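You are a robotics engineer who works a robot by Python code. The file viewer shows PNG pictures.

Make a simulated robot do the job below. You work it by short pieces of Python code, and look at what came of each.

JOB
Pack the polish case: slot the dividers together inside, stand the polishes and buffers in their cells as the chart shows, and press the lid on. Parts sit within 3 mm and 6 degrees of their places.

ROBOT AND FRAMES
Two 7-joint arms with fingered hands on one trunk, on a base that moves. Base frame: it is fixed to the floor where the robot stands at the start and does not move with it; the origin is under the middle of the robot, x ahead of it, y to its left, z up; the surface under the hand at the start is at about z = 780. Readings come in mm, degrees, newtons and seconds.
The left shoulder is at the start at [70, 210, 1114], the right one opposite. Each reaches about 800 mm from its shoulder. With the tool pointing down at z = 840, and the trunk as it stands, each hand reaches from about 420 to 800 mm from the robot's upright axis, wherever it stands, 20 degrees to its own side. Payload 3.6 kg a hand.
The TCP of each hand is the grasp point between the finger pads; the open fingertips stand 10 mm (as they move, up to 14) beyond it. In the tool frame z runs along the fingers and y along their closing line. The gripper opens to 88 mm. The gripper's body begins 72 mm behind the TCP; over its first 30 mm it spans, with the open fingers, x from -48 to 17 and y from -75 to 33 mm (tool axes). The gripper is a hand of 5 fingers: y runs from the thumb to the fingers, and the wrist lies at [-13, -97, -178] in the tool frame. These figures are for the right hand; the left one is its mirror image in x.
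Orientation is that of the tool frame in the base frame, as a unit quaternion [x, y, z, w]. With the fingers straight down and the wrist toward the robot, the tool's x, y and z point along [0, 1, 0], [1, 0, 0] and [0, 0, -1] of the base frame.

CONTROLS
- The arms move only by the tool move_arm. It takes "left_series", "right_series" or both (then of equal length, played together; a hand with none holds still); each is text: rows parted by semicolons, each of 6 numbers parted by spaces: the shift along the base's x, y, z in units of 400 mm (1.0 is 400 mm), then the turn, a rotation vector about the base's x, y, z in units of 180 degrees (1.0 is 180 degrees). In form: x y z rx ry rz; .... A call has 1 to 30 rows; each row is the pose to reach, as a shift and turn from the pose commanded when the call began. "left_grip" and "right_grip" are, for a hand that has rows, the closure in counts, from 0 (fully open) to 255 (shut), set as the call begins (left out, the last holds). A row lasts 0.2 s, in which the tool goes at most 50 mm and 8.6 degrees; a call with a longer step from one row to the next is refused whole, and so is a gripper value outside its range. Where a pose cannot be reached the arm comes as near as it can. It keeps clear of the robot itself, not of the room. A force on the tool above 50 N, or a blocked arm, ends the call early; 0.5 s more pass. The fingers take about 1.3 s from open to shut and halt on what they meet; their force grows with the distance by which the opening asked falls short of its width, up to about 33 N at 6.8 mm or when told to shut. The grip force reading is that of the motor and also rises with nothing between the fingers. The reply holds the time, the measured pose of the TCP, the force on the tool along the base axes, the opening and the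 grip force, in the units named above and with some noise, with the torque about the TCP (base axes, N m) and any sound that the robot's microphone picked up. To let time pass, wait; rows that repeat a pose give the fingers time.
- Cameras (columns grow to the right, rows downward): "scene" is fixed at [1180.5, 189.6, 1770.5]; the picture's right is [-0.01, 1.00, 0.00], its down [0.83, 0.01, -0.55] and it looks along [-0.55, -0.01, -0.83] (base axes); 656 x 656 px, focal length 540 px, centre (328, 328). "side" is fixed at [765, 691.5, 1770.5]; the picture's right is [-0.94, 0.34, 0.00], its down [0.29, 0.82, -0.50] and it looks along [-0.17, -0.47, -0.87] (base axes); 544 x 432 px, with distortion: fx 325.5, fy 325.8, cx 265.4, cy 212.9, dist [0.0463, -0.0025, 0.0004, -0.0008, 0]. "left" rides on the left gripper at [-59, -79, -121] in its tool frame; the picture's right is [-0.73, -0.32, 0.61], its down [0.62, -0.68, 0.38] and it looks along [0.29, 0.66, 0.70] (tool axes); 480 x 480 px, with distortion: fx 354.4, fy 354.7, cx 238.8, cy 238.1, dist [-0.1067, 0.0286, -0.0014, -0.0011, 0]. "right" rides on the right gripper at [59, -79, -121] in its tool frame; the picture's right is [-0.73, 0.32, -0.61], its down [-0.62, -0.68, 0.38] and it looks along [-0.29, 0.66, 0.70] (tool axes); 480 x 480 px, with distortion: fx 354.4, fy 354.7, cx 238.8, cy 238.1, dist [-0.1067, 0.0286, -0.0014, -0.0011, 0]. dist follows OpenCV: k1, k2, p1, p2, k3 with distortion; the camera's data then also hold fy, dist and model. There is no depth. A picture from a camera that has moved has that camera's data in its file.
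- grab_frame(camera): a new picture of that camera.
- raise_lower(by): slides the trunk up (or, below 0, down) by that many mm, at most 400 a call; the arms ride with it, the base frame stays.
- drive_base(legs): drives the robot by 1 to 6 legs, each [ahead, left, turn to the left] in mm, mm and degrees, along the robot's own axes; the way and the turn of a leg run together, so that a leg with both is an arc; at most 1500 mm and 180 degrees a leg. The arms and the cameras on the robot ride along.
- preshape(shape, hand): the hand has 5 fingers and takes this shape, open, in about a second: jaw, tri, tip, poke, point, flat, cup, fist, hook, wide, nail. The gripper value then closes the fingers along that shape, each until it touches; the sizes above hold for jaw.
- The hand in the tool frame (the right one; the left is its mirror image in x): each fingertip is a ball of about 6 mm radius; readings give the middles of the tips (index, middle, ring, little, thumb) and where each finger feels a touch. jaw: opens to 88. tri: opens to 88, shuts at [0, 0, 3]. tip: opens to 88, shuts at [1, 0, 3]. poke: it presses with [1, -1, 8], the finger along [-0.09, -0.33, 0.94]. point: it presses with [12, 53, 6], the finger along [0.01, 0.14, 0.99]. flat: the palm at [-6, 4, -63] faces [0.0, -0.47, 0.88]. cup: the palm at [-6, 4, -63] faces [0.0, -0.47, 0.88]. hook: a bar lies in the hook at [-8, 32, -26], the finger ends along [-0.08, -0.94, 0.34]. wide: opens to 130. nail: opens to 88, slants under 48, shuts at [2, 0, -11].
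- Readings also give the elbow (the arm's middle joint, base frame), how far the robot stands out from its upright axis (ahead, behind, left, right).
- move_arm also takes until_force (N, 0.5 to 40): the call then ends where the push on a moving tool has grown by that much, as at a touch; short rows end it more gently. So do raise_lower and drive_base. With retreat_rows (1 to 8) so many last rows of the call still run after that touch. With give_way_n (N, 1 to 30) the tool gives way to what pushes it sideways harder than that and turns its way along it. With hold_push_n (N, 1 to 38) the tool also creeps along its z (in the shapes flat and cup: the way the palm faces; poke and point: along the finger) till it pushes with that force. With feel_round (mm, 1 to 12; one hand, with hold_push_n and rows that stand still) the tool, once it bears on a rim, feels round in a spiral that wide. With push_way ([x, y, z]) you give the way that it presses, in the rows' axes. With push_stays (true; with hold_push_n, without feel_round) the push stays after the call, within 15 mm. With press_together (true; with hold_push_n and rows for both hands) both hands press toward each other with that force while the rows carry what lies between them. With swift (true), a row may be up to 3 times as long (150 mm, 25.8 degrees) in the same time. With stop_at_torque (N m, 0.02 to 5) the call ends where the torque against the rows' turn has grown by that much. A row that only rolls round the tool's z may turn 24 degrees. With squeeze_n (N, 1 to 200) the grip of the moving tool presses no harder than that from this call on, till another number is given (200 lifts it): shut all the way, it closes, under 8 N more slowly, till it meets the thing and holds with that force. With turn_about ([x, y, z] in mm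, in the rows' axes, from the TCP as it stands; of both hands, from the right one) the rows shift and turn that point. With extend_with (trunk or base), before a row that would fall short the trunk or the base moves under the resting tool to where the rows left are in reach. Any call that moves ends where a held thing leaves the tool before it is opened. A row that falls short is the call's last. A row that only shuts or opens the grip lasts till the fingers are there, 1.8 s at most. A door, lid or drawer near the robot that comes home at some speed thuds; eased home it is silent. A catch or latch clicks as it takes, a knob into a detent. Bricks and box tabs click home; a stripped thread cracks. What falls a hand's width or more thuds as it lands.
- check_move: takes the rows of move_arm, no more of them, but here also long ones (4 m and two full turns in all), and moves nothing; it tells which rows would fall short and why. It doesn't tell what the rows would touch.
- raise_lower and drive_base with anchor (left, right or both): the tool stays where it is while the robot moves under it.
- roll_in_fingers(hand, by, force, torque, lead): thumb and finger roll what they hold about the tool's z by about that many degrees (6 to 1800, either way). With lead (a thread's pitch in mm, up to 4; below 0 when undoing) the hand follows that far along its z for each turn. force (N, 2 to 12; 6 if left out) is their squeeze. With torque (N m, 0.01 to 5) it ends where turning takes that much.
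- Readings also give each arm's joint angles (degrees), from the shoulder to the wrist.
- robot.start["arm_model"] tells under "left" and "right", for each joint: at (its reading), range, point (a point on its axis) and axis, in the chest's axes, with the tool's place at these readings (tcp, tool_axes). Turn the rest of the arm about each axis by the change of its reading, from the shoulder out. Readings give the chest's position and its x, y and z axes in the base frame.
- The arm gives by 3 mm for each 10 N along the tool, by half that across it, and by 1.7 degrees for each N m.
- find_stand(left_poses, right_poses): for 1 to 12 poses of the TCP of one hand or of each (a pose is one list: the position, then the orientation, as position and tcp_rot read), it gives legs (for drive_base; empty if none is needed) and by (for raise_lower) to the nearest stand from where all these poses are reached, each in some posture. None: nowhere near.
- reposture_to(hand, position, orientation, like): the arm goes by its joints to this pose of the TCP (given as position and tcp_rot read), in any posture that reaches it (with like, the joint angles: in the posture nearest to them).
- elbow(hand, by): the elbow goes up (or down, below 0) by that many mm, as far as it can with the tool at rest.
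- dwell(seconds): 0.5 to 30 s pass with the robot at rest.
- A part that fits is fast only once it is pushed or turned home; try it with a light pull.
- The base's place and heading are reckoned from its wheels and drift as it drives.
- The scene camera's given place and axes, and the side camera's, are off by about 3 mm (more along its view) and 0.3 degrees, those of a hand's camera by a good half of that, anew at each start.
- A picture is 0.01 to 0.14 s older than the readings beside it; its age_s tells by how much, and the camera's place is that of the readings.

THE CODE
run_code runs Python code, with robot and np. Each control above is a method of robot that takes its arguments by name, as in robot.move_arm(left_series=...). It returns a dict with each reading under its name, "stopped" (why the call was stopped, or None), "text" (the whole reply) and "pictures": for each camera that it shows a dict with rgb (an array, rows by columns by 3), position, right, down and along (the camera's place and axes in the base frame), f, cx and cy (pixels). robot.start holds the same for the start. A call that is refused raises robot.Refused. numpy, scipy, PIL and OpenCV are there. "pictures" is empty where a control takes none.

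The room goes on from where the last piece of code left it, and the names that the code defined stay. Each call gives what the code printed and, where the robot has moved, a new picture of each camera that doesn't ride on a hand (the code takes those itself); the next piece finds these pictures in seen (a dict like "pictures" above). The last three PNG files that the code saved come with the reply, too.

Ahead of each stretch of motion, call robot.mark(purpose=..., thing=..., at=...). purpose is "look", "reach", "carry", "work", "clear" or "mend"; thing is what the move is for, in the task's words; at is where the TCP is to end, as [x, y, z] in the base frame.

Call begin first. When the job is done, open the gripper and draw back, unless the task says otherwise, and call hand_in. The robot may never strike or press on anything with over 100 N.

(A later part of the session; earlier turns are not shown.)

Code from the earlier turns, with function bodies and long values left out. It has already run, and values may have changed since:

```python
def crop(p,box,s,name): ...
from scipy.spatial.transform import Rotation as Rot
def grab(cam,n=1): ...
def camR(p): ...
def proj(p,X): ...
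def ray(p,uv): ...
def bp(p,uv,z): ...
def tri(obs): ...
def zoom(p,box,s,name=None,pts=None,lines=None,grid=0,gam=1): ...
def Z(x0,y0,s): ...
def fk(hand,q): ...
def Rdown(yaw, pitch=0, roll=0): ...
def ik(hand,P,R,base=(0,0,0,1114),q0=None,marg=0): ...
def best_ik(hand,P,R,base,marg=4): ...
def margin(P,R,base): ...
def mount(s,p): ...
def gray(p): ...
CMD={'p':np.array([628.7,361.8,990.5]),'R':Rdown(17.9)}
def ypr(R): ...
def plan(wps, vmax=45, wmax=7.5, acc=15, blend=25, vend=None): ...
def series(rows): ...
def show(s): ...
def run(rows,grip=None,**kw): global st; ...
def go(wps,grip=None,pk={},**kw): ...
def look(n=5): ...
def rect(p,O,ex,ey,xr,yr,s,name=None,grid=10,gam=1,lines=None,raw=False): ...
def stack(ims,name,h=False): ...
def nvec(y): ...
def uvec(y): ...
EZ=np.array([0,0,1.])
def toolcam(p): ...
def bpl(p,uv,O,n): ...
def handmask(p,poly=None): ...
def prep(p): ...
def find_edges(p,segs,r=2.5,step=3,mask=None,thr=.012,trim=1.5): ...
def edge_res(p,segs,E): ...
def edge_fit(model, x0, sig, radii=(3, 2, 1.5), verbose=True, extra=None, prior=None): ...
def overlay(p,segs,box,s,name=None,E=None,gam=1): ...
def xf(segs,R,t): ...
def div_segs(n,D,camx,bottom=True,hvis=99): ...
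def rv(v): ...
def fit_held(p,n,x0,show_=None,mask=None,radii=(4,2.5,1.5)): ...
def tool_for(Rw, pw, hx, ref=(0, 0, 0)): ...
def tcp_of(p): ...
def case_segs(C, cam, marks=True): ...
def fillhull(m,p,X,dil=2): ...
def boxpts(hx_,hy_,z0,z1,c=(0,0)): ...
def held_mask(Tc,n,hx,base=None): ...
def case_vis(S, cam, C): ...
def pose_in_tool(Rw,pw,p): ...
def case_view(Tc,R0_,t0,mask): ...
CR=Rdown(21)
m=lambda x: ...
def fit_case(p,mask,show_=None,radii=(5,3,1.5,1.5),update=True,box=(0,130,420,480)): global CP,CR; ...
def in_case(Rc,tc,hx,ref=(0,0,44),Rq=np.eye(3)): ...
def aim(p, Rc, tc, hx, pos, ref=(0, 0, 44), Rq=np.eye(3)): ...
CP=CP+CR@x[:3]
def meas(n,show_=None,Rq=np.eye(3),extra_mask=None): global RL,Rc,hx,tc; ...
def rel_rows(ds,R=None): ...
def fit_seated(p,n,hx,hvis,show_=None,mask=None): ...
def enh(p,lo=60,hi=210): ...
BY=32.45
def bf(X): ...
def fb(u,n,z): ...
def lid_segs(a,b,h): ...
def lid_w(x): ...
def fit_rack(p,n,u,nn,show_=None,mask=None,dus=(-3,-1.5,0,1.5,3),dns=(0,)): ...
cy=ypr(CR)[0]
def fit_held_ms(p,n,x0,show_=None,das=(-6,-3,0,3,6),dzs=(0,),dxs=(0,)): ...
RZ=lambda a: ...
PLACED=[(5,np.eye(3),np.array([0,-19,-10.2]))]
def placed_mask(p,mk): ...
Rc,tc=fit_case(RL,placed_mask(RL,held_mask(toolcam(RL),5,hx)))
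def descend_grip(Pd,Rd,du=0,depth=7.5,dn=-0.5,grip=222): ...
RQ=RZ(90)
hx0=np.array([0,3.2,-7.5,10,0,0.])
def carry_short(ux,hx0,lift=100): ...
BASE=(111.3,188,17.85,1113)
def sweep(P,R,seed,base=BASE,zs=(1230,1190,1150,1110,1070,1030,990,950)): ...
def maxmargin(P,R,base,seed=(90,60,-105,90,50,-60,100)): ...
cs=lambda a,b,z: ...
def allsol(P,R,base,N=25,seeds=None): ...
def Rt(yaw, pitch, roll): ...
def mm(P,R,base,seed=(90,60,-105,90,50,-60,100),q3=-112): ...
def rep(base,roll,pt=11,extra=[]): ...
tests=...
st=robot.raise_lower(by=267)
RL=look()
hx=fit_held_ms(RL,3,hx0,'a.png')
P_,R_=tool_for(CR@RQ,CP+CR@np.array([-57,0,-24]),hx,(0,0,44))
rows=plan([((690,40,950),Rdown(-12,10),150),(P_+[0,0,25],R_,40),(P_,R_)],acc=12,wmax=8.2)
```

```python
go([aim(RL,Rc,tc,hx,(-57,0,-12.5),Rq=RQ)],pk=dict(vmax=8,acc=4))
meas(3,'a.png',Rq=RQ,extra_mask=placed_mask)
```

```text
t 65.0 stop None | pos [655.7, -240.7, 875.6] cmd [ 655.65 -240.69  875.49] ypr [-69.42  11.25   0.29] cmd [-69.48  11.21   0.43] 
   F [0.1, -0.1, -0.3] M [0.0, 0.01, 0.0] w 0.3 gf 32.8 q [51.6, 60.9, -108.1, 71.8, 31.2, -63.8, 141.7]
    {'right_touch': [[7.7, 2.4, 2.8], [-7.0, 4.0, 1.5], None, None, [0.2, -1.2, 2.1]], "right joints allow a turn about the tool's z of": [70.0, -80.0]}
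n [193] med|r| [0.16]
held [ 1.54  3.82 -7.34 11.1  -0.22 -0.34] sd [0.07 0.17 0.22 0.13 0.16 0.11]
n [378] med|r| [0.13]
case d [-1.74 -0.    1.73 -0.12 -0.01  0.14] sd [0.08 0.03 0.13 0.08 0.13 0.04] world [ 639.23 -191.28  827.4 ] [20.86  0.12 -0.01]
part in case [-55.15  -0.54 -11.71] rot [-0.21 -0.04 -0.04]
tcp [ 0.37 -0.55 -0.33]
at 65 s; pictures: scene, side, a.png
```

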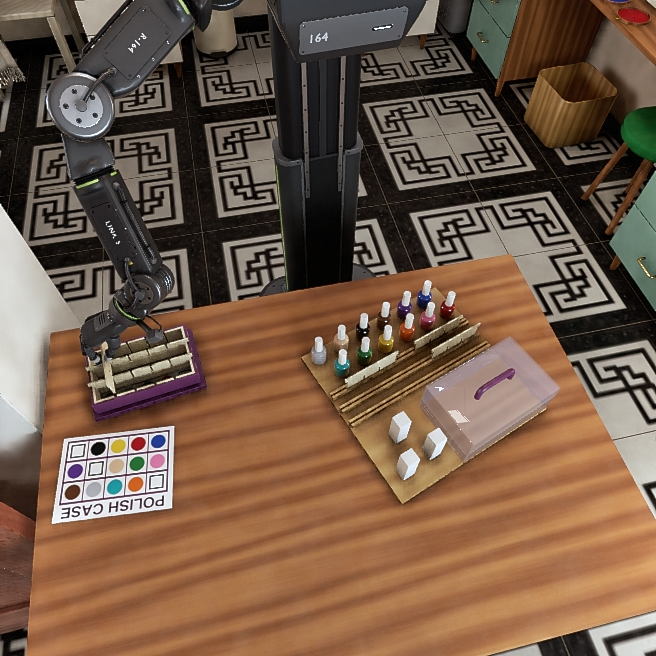

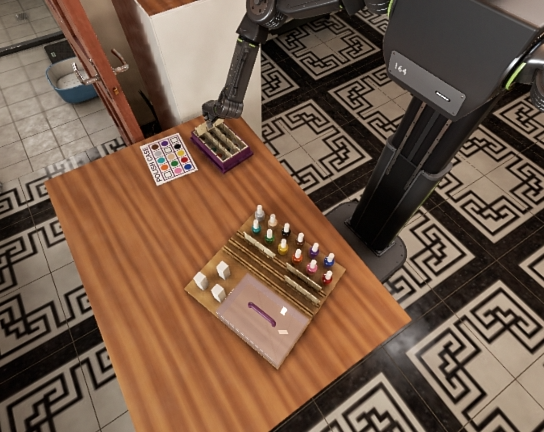

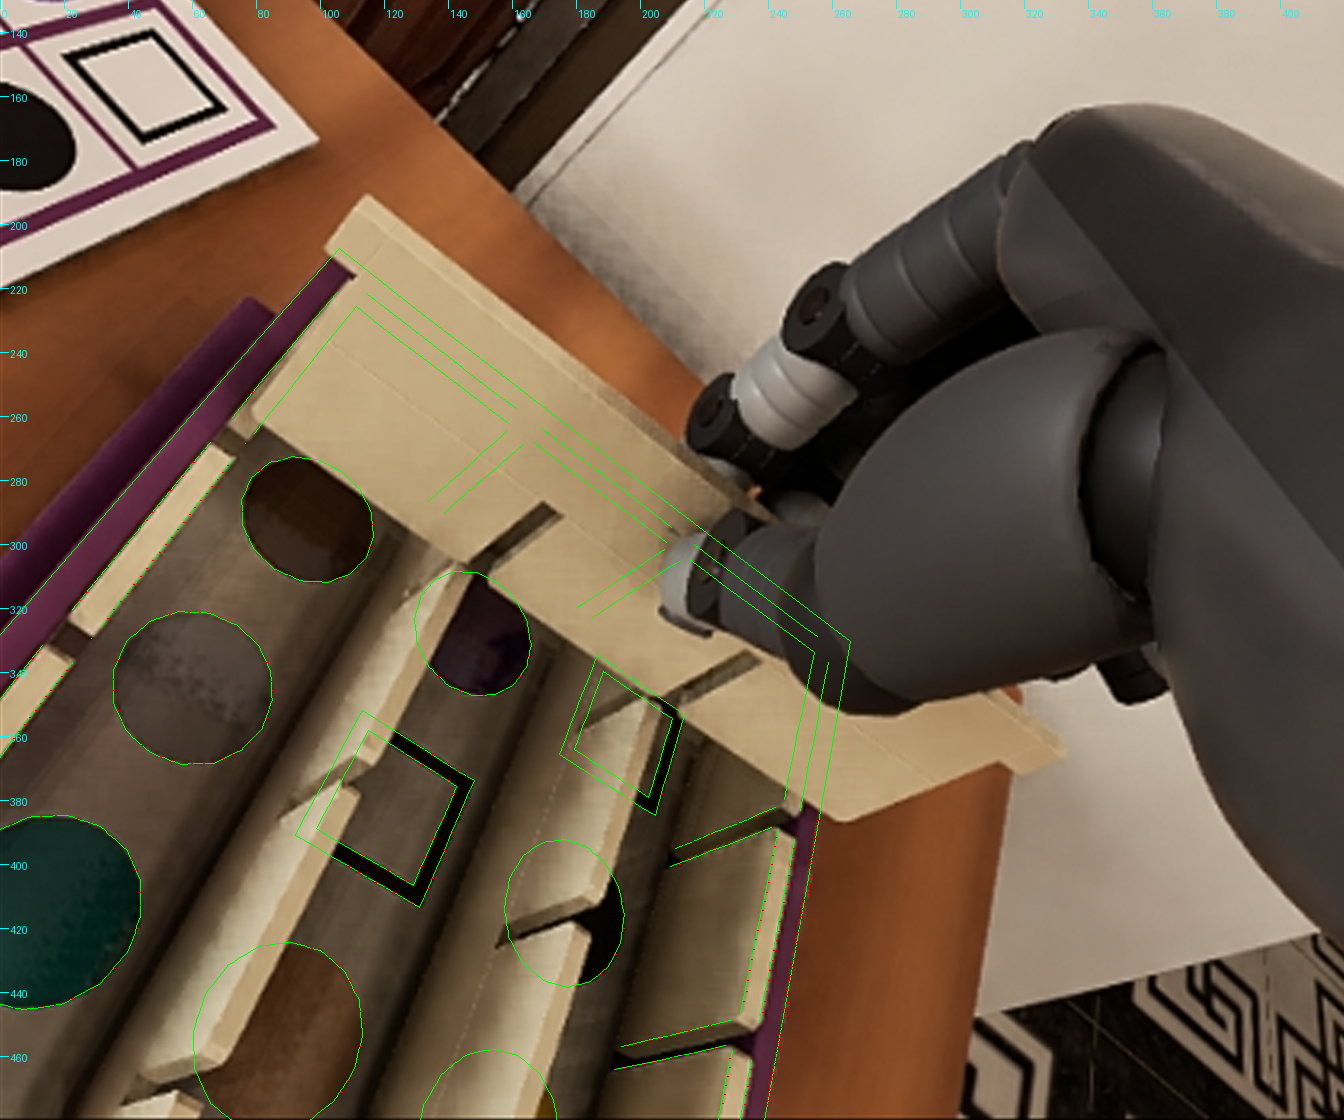

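```python
robot.mark(purpose="work",thing="short divider",at=list(CMD['p']-[0,0,45]))
run([aim(RL,Rc,tc,hx,(-57,0,z),Rq=RQ) for z in (-11.5,-10,-7,-4,-1.8)],until_force=3)
meas(3,'a.png',Rq=RQ,extra_mask=placed_mask)
```

```text
t 66.4 stop None | pos [657.2, -242.1, 867.0] cmd [ 656.86 -242.35  865.59] ypr [-69.42  11.25   0.29] cmd [-69.53  11.     0.47] 
   F [-0.2, 0.6, 0.2] M [-0.01, -0.02, -0.01] w 0.3 gf 32.9 q [51.8, 59.1, -110.3, 68.8, 32.1, -61.8, 142.6]
    {'right_touch': [[7.4, 2.3, 1.4], [-7.4, 1.9, 2.4], None, None, [0.0, -1.3, 1.7]], "right joints allow a turn about the tool's z of": [60.0, -80.0]}
n [199] med|r| [0.18]
held [ 1.73  3.67 -7.5  11.08 -0.   -0.64] sd [0.07 0.15 0.2  0.12 0.15 0.11]
n [411] med|r| [0.16]
case d [ 1.48 -0.38 -0.97  0.03  0.   -0.08] sd [0.07 0.03 0.13 0.08 0.12 0.04] world [ 638.35 -190.04  828.37] [20.94 -0.03  0.  ]
part in case [-57.68   0.07  -2.63] rot [-0.26  0.15 -0.3 ]
tcp [-0.34  0.01  1.32]
at 66 s; pictures: scene, side, a.png
```

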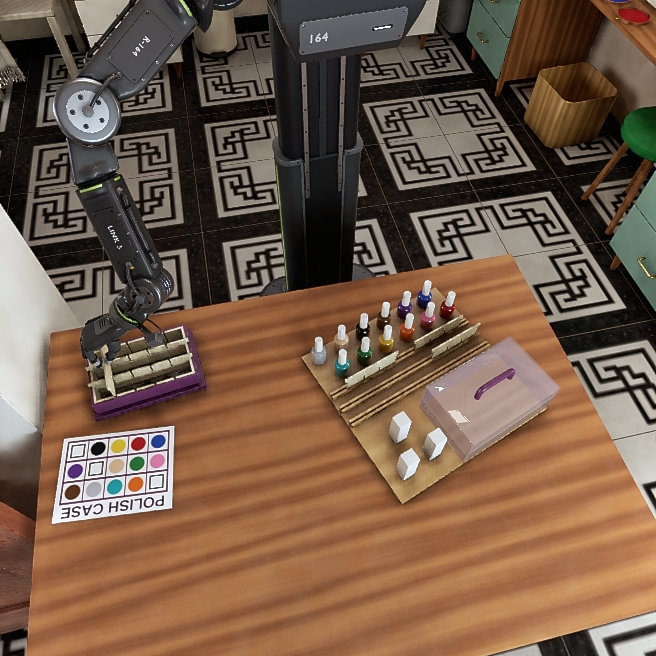

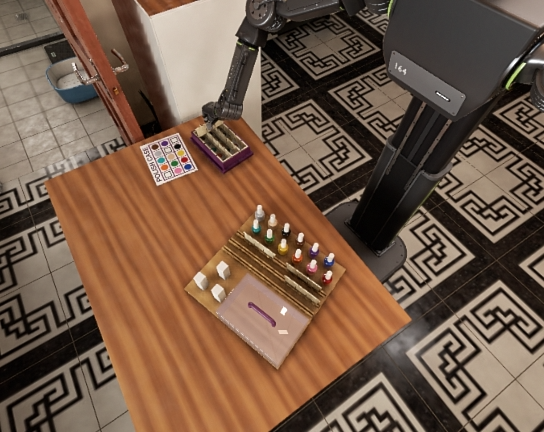

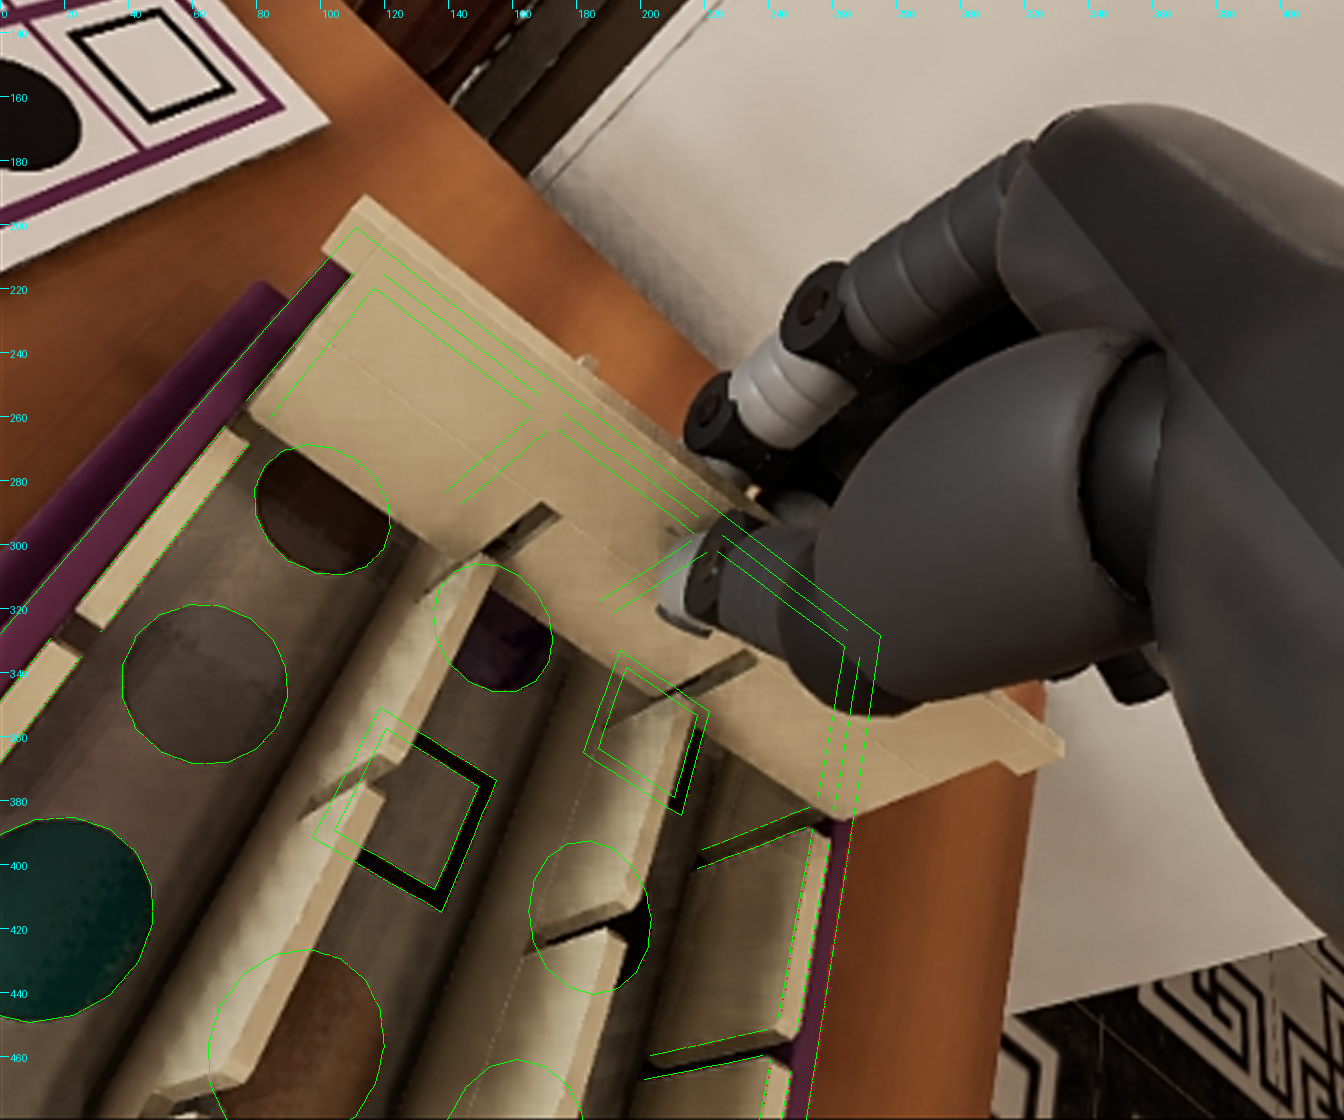

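```python
run([aim(RL,Rc,tc,hx,(-56.9,0,z),Rq=RQ) for z in (-1.5,0,2,5,9,13,17)],until_force=4)
def meas_in(n,hvis,show_=None,Rq=np.eye(3)):
    global hx,Rc,tc,RL
    RL=look(); hx=fit_seated(RL,n,hx,hvis,show_); Rc,tc=fit_case(RL,placed_mask(RL,held_mask(toolcam(RL),n,hx))); return in_case(Rc,tc,hx,Rq=Rq)
meas_in(3,24,'a.png',RQ)
```

```text
t 68.3 stop None | pos [657.1, -242.6, 846.9] cmd [ 656.66 -241.75  845.97] ypr [-69.89  10.89   0.28] cmd [-69.79  10.75   0.31] 
   F [-0.1, -0.2, 0.3] M [-0.05, 0.0, -0.01] w 0.3 gf 33.0 q [49.2, 55.8, -109.6, 63.1, 33.2, -59.1, 142.8]
    {'right_touch': [[7.4, 2.2, 2.6], [-6.4, 2.6, 2.0], None, None, [-0.5, -0.7, 2.7]], "right joints allow a turn about the tool's z of": [50.0, -80.0]}
n [99] med|r| [0.14]
held [ 1.39  2.1  -9.52  5.13  1.76 -2.14]
n [526] med|r| [0.17]
case d [ 0.06  0.9  -0.86 -0.2   0.01 -0.04] sd [0.04 0.02 0.1  0.06 0.09 0.03] world [ 639.16 -189.65  829.22] [20.98  0.2   0.01]
part in case [-59.14   1.31  15.05] rot [-5.69  1.69 -1.45]
at 68 s; pictures: scene, side, a.png
```

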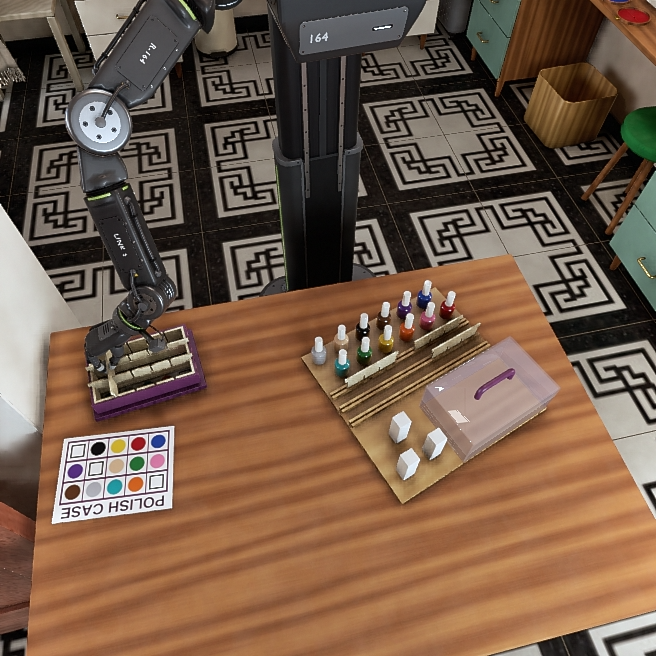

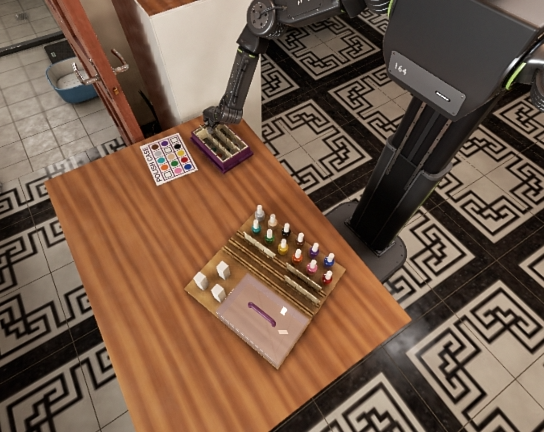

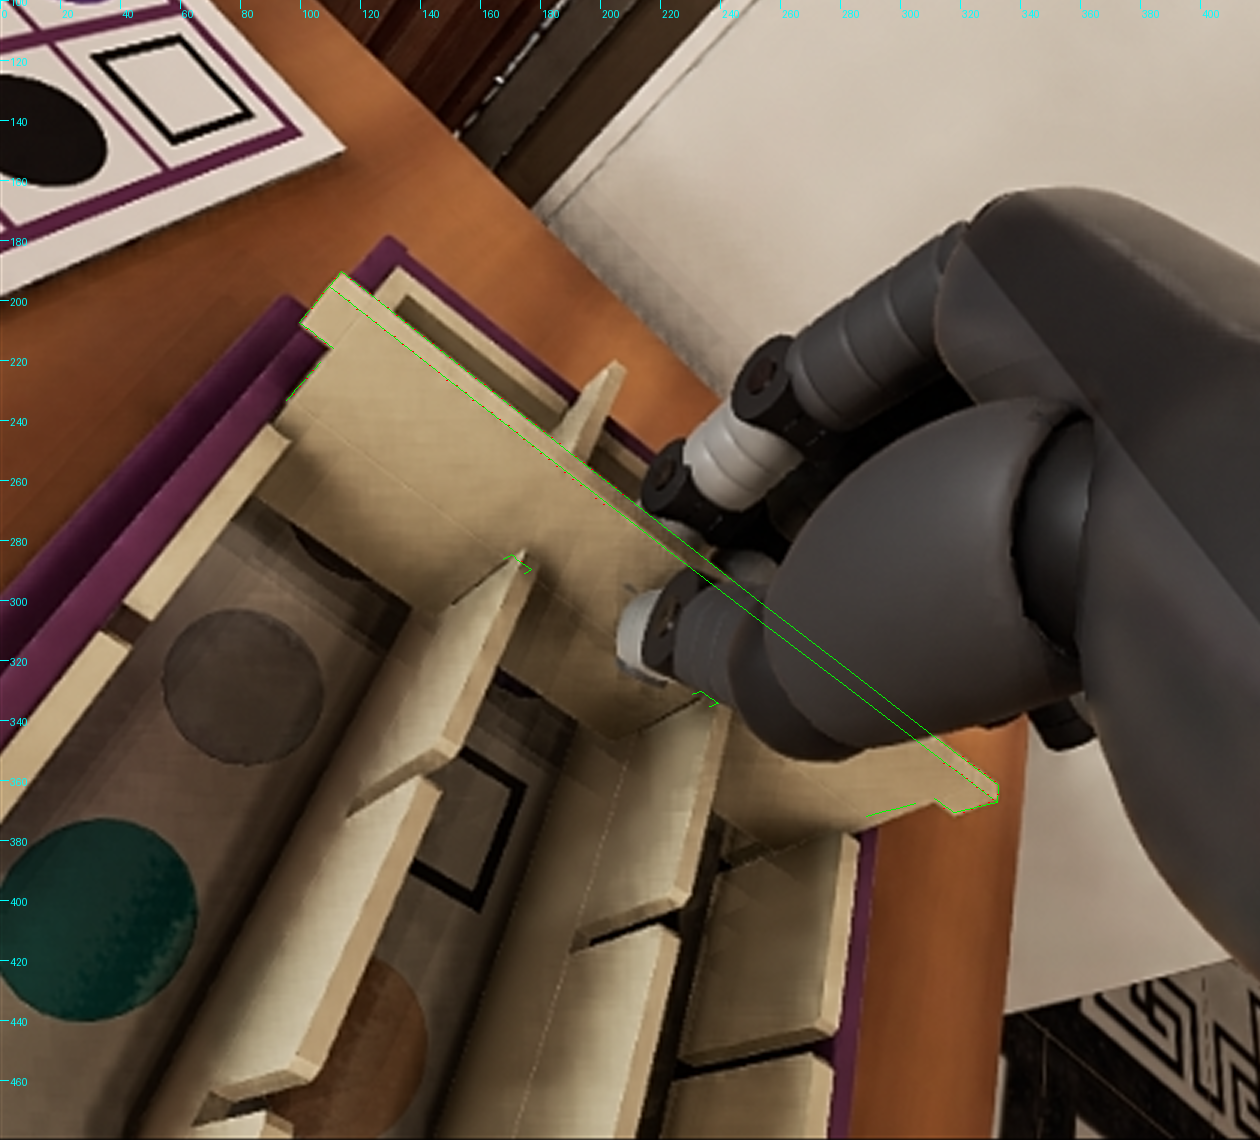

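```python
hxs=np.array([1.73,3.67,-7.5,11.08,0,-.64])
run(rel_rows([-EZ*z for z in (3,7,11,14,16,17.5,19,20.5,22)]),until_force=5)
RL=look(); Rc,tc=fit_case(RL,placed_mask(RL,held_mask(toolcam(RL),3,hxs))); in_case(Rc,tc,hxs,Rq=RQ)
zoom(RL,(0,100,420,480),3,'a.png')
```

```text
t 70.5 stop stopped in row 9 (right hand): the force on the tool changed by as much as was asked; the commanded pose now lies on the row's line, as far along as the tool got | pos [657.9, -242.8, 831.0] cmd [ 657.9 -242.8  831. ] ypr [-69.89  10.89   0.28] cmd [-69.89  10.89   0.28] 
   F [-0.6, 0.5, 1.9] M [-0.01, -0.01, 0.01] w 0.3 gf 32.6 q [46.7, 52.5, -108.8, 57.3, 33.7, -56.6, 142.5]
    {'right_touch': [[6.8, 1.4, 2.3], [-7.2, 2.1, 1.9], None, None, [-1.7, -1.2, 2.1]], "right joints allow a turn about the tool's z of": [40.0, -70.0], 'stopped in row 9 (right hand)': "the force on the tool changed by as much as was asked; the commanded pose now lies on the row's line, as far along as the tool got"}
n [624] med|r| [0.17]
case d [ 0.68  0.62 -0.31 -0.22 -0.    0.05] sd [0.03 0.02 0.08 0.05 0.07 0.02] world [ 639.5  -188.8   829.54] [20.93  0.22 -0.  ]
part in case [-56.98   0.77  33.46] rot [0.26 0.11 0.22]
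at 70 s; pictures: scene, side, a.png
```

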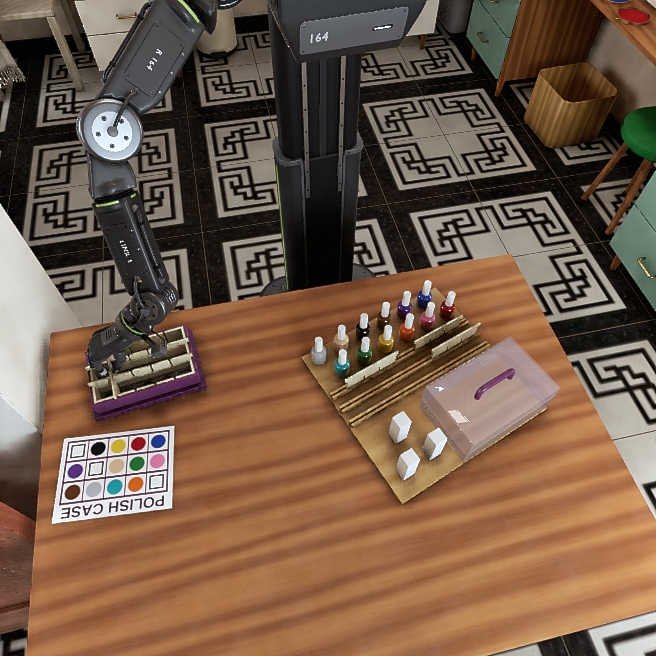

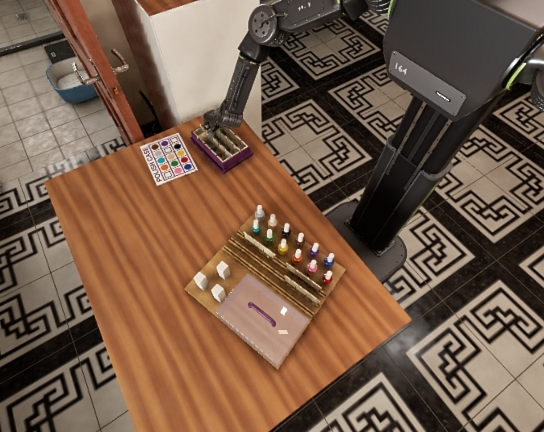

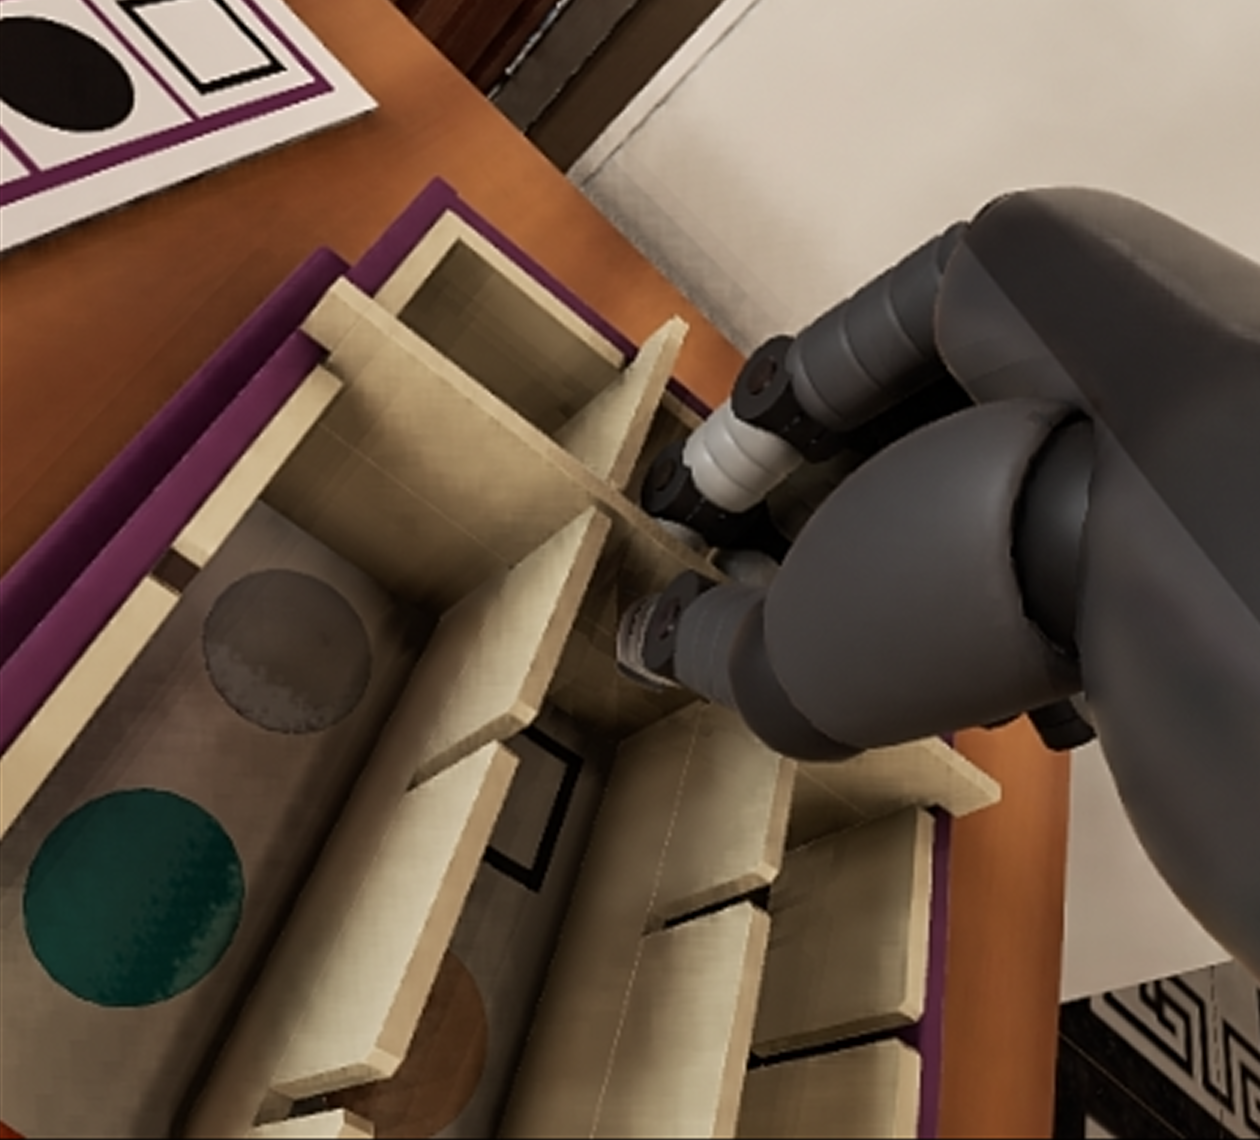

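```python
def chk(rows):
    t=robot.check_move(right_series=series(rows))['text']
    ok=t.startswith('every row')
    if not ok: print(t)
    return ok
def to_rack(u,nn,pitch,du=0,hover=868):
    g=fb(u+du,nn,0); p0=CMD['p'].copy()
    robot.mark(purpose="reach",thing="short divider",at=[g[0],g[1],826])
    rows=plan([(p0+[0,0,55],CMD['R'],35),((660,40,905),Rdown(-18,8),150),(fb(u+du-70,nn+8,905),Rdown(BY-8,pitch),60),(g+[0,0,hover],Rdown(BY,pitch))],acc=12,wmax=8.2)
    if chk(rows): run(rows,grip=226); return True
def release(thing,grip=230):
    robot.mark(purpose="clear",thing=thing,at=list(CMD['p']+[0,0,30]))
    run([(CMD['p'],CMD['R'])],grip=grip)
PLACED.append((3,RQ,np.array([-57,0,-10.2])))
release("short divider")
if to_rack(181,-0.5,10):
    RL=look()
    Pd,Rd=fit_rack(RL,3,181,-0.5,'a.png',dns=(-1.5,1.5))
    print(bf(Pd),bf(tcp_of(RL)[0]),st['right_fingertips'])
```

```text
t 72.2 stop None | pos [657.4, -242.3, 829.9] cmd [ 657.9 -242.8  831. ] ypr [-69.89  10.89   0.28] cmd [-69.89  10.89   0.28] 
   F [0.3, -0.1, 0.5] M [0.01, -0.03, -0.01] w 8.6 gf 0.1 q [46.6, 52.5, -108.8, 57.3, 33.6, -56.6, 142.6]
    {'right_mean force': [-0.09, 0.01, 1.02], "right joints allow a turn about the tool's z of": [40.0, -70.0]}
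t 77.8 stop None | pos [570.7, 454.7, 866.2] cmd [568.36 456.07 868.  ] ypr [32.66  9.71 -0.05] cmd [32.45 10.   -0.  ] 
   F [-0.3, 1.3, 0.1] M [0.03, -0.04, 0.0] w 9.5 gf 0.1 q [51.2, -5.6, -107.7, 52.3, 4.8, -46.0, 95.0]
    {"right joints allow a turn about the tool's z of": [20.0, -80.0]}
rack 179 [-0.36  0.47 -0.19 -0.27  0.18 -0.22] sd [0.11 0.23 0.33 0.48 0.25 0.18] tcp-cmd [ 2.11  0.48 -1.77]
[180.64  -0.03 833.19] [180.27   1.53 866.23] [[7.2, 11.2, 2.4], [-7.2, 10.3, 4.1], [-20.8, -6.0, -45.9], [-30.9, -7.1, -52.2], [-0.5, -12.6, 3.1]]
at 78 s; pictures: scene, side, a.png
```

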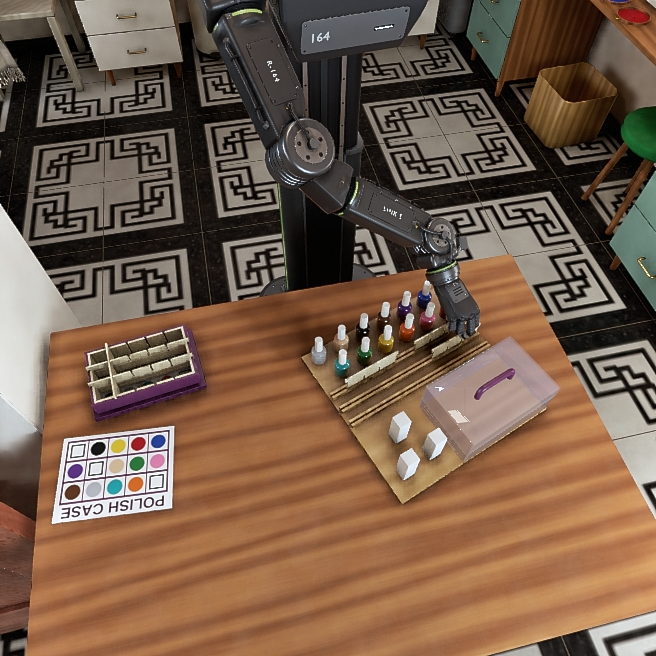

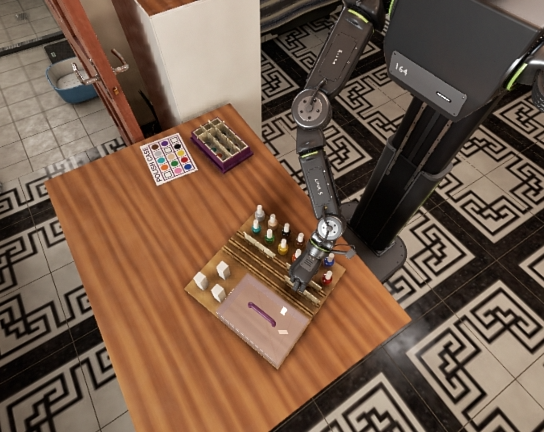

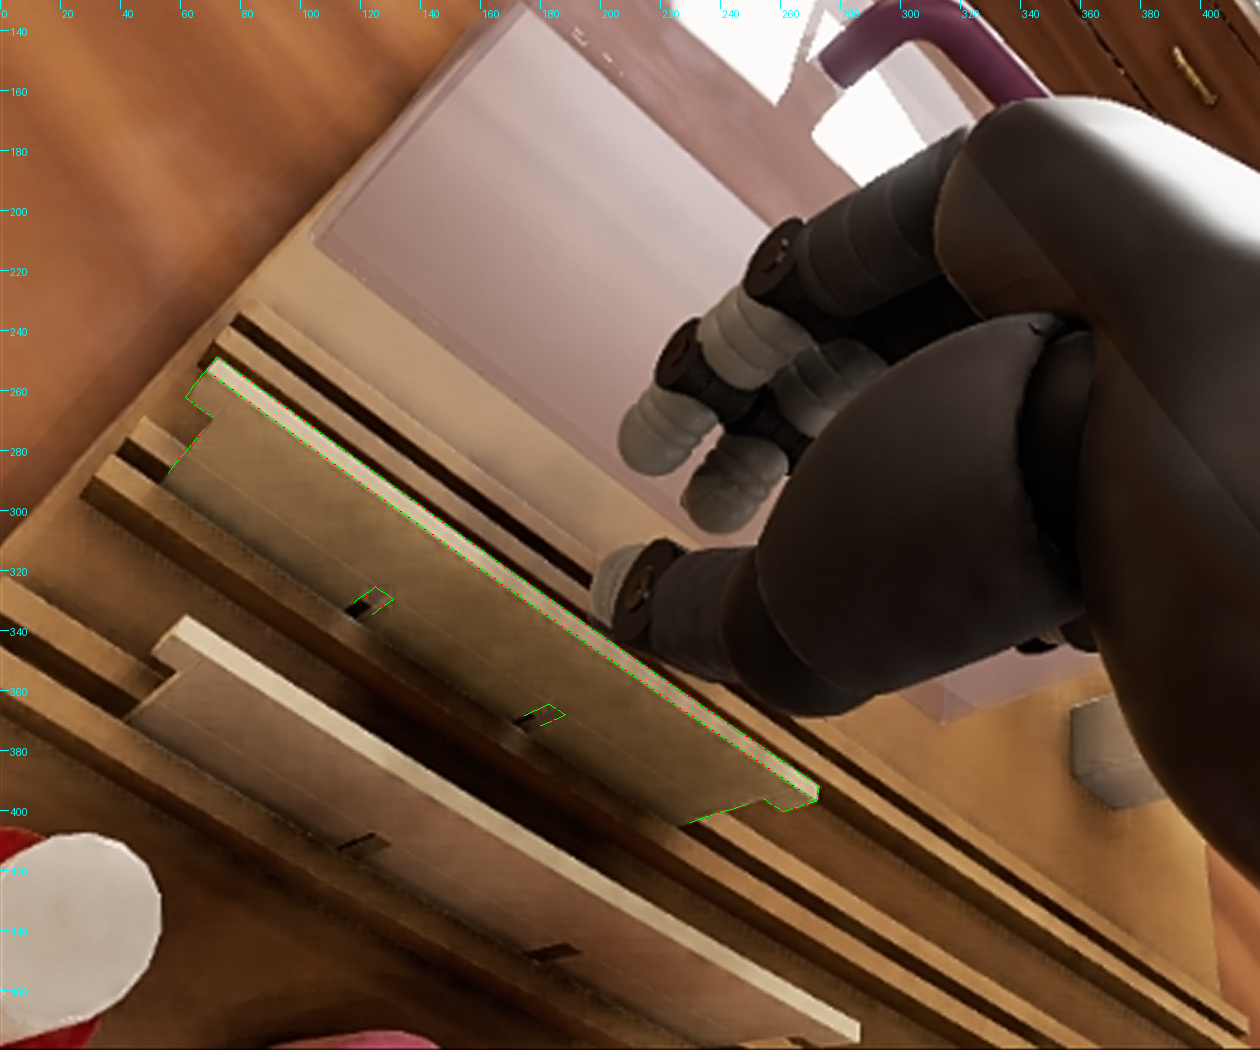

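```python
def carry_short(ux,hx0):
    p0=CMD['p'].copy(); b=bf(p0)
    P_,R_=tool_for(CR@RQ,CP+CR@np.array([ux,0,-18]),hx0,(0,0,44))
    robot.mark(purpose="carry",thing="short divider",at=list(P_-[0,0,52]))
    w=[(p0+[0,0,95],CMD['R'],35),((672,70,920),Rdown(-12,8),150),(P_+[0,0,18]+12*uvec(cy),R_,25),(P_,R_)]
    rows=plan(w,acc=10,wmax=8.2)
    if chk(rows): run(rows); return True
def first_meas(hx0,dxs=(0,)):
    global RL,hx,Rc,tc
    RL=look(); hx=fit_held_ms(RL,3,hx0,'b.png',das=(-4,0,4),dxs=dxs); Rc,tc=fit_case(RL,placed_mask(RL,held_mask(toolcam(RL),3,hx))); in_case(Rc,tc,hx,Rq=RQ)
descend_grip(Pd,Rd,dn=0,grip=226)
run([(CMD['p'],CMD['R'])],grip=255); print(st['right_fingertips'],st['right_touch'])
hx0=np.array([0.5,3.6,-7.5,11,0,0.])
if carry_short(-19,hx0): first_meas(hx0)
```

```text
t 79.4 stop None | pos [565.2, 454.8, 826.0] cmd [566.86 455.58 827.46] ypr [32.66  9.61 -0.11] cmd [32.45 10.   -0.  ] 
   F [-0.4, 0.0, -0.1] M [0.01, -0.05, -0.01] w 9.5 gf 0.0 q [42.4, -11.1, -98.9, 36.3, -5.4, -37.4, 92.3]
    {"right joints allow a turn about the tool's z of": [0.0, -50.0]}
t 80.5 stop None | pos [565.2, 455.0, 825.9] cmd [566.86 455.58 827.46] ypr [32.66  9.61 -0.11] cmd [32.45 10.   -0.  ] 
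   F [0.6, 0.3, -0.5] M [-0.04, 0.02, -0.02] w 0.1 gf 32.9 q [42.4, -11.1, -98.9, 36.2, -5.4, -37.4, 92.3]
    {'right_mean force': [-0.12, 0.01, 0.43], 'right_touch': [[7.0, 2.3, 2.4], [-7.3, 2.2, 3.4], None, None, [0.7, -0.4, 1.4]], "right joints allow a turn about the tool's z of": [0.0, -50.0]}
[[7.0, 5.0, 3.2], [-7.1, 4.7, 2.5], [-20.7, -6.0, -49.6], [-30.6, -6.2, -54.1], [-0.2, -3.5, 1.8]] [[7.0, 2.3, 2.4], [-7.3, 2.2, 3.4], None, None, [0.7, -0.4, 1.4]]
t 86.2 stop None | pos [644.6, -203.9, 882.6] cmd [ 645.07 -204.76  883.49] ypr [-68.79  10.95  -0.18] cmd [-69.07  11.    -0.  ] 
   F [0.1, -0.3, -0.2] M [0.02, -0.02, 0.0] w 0.1 gf 33.0 q [29.0, 61.1, -72.5, 79.2, 19.8, -75.4, 132.2]
    {'right_touch': [[6.7, 2.6, 1.9], [-7.6, 1.9, 2.7], None, None, [-0.3, -0.6, 2.0]], "right joints allow a turn about the tool's z of": [90.0, -180.0]}
held 115 [ 0.08  6.03 -3.4  11.5   0.52  2.76] sd [0.12 0.19 0.24 0.15 0.24 0.18]
n [475] med|r| [0.24]
case d [-1.98  0.21  0.63 -0.11  0.05 -0.17] sd [0.05 0.02 0.09 0.08 0.08 0.03] world [ 640.4  -190.58  828.91] [21.1   0.11  0.05]
part in case [-19.98   0.69 -14.35] rot [0.59 0.49 2.48]
at 86 s; pictures: scene, side, b.png
```

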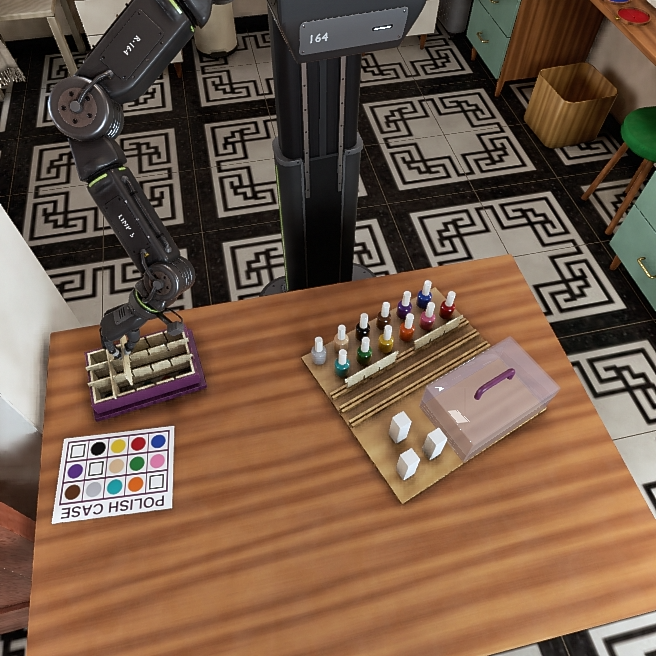

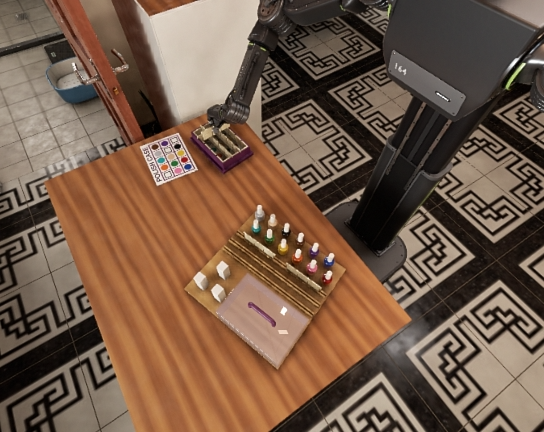

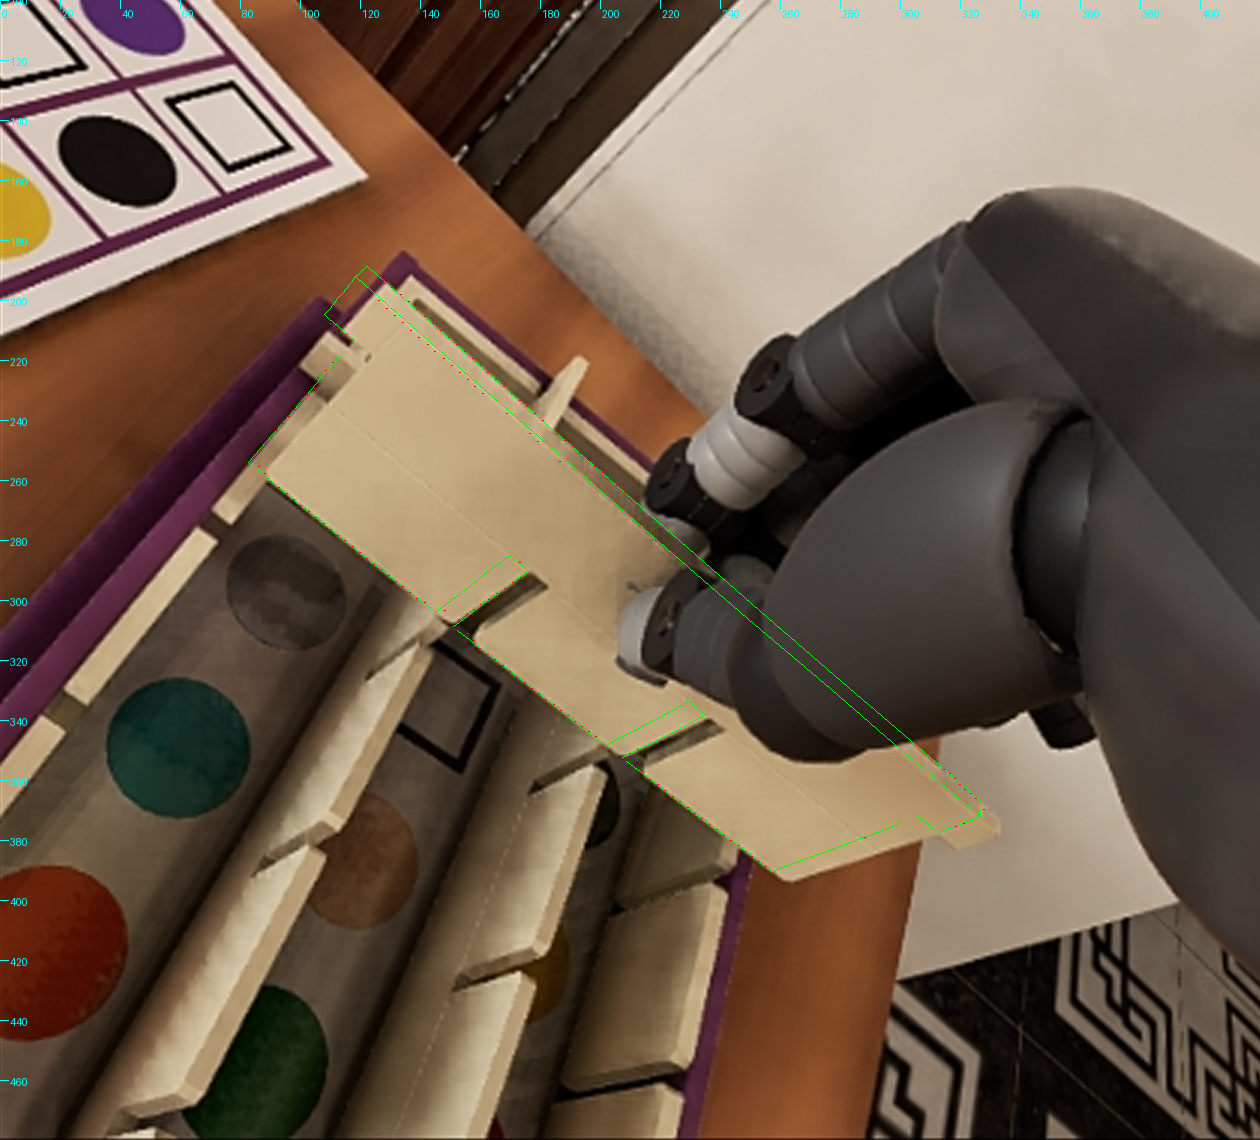

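```python
hx=fit_held_ms(RL,3,hx,'b.png',das=(-2,0,2),dxs=(-5,-4,-3))
Rc,tc=fit_case(RL,placed_mask(RL,held_mask(toolcam(RL),3,hx)),'a.png'); in_case(Rc,tc,hx,Rq=RQ); print(tcp_of(RL)[0]-CMD['p'])
```

```text
held 162 [-3.03  3.44 -6.42 10.04  1.36  2.13] sd [0.06 0.15 0.19 0.12 0.14 0.11]
n [498] med|r| [0.23]
case d [ 0.01 -0.    0.   -0.11  0.05 -0.  ] sd [0.05 0.02 0.09 0.08 0.08 0.03] world [ 640.4  -190.57  828.91] [21.11  0.11  0.05]
part in case [-18.01  -1.83 -16.86] rot [-0.86  1.28  1.78]
[ 0.88  0.03 -0.72]
at 86 s; pictures: b.png, a.png
```

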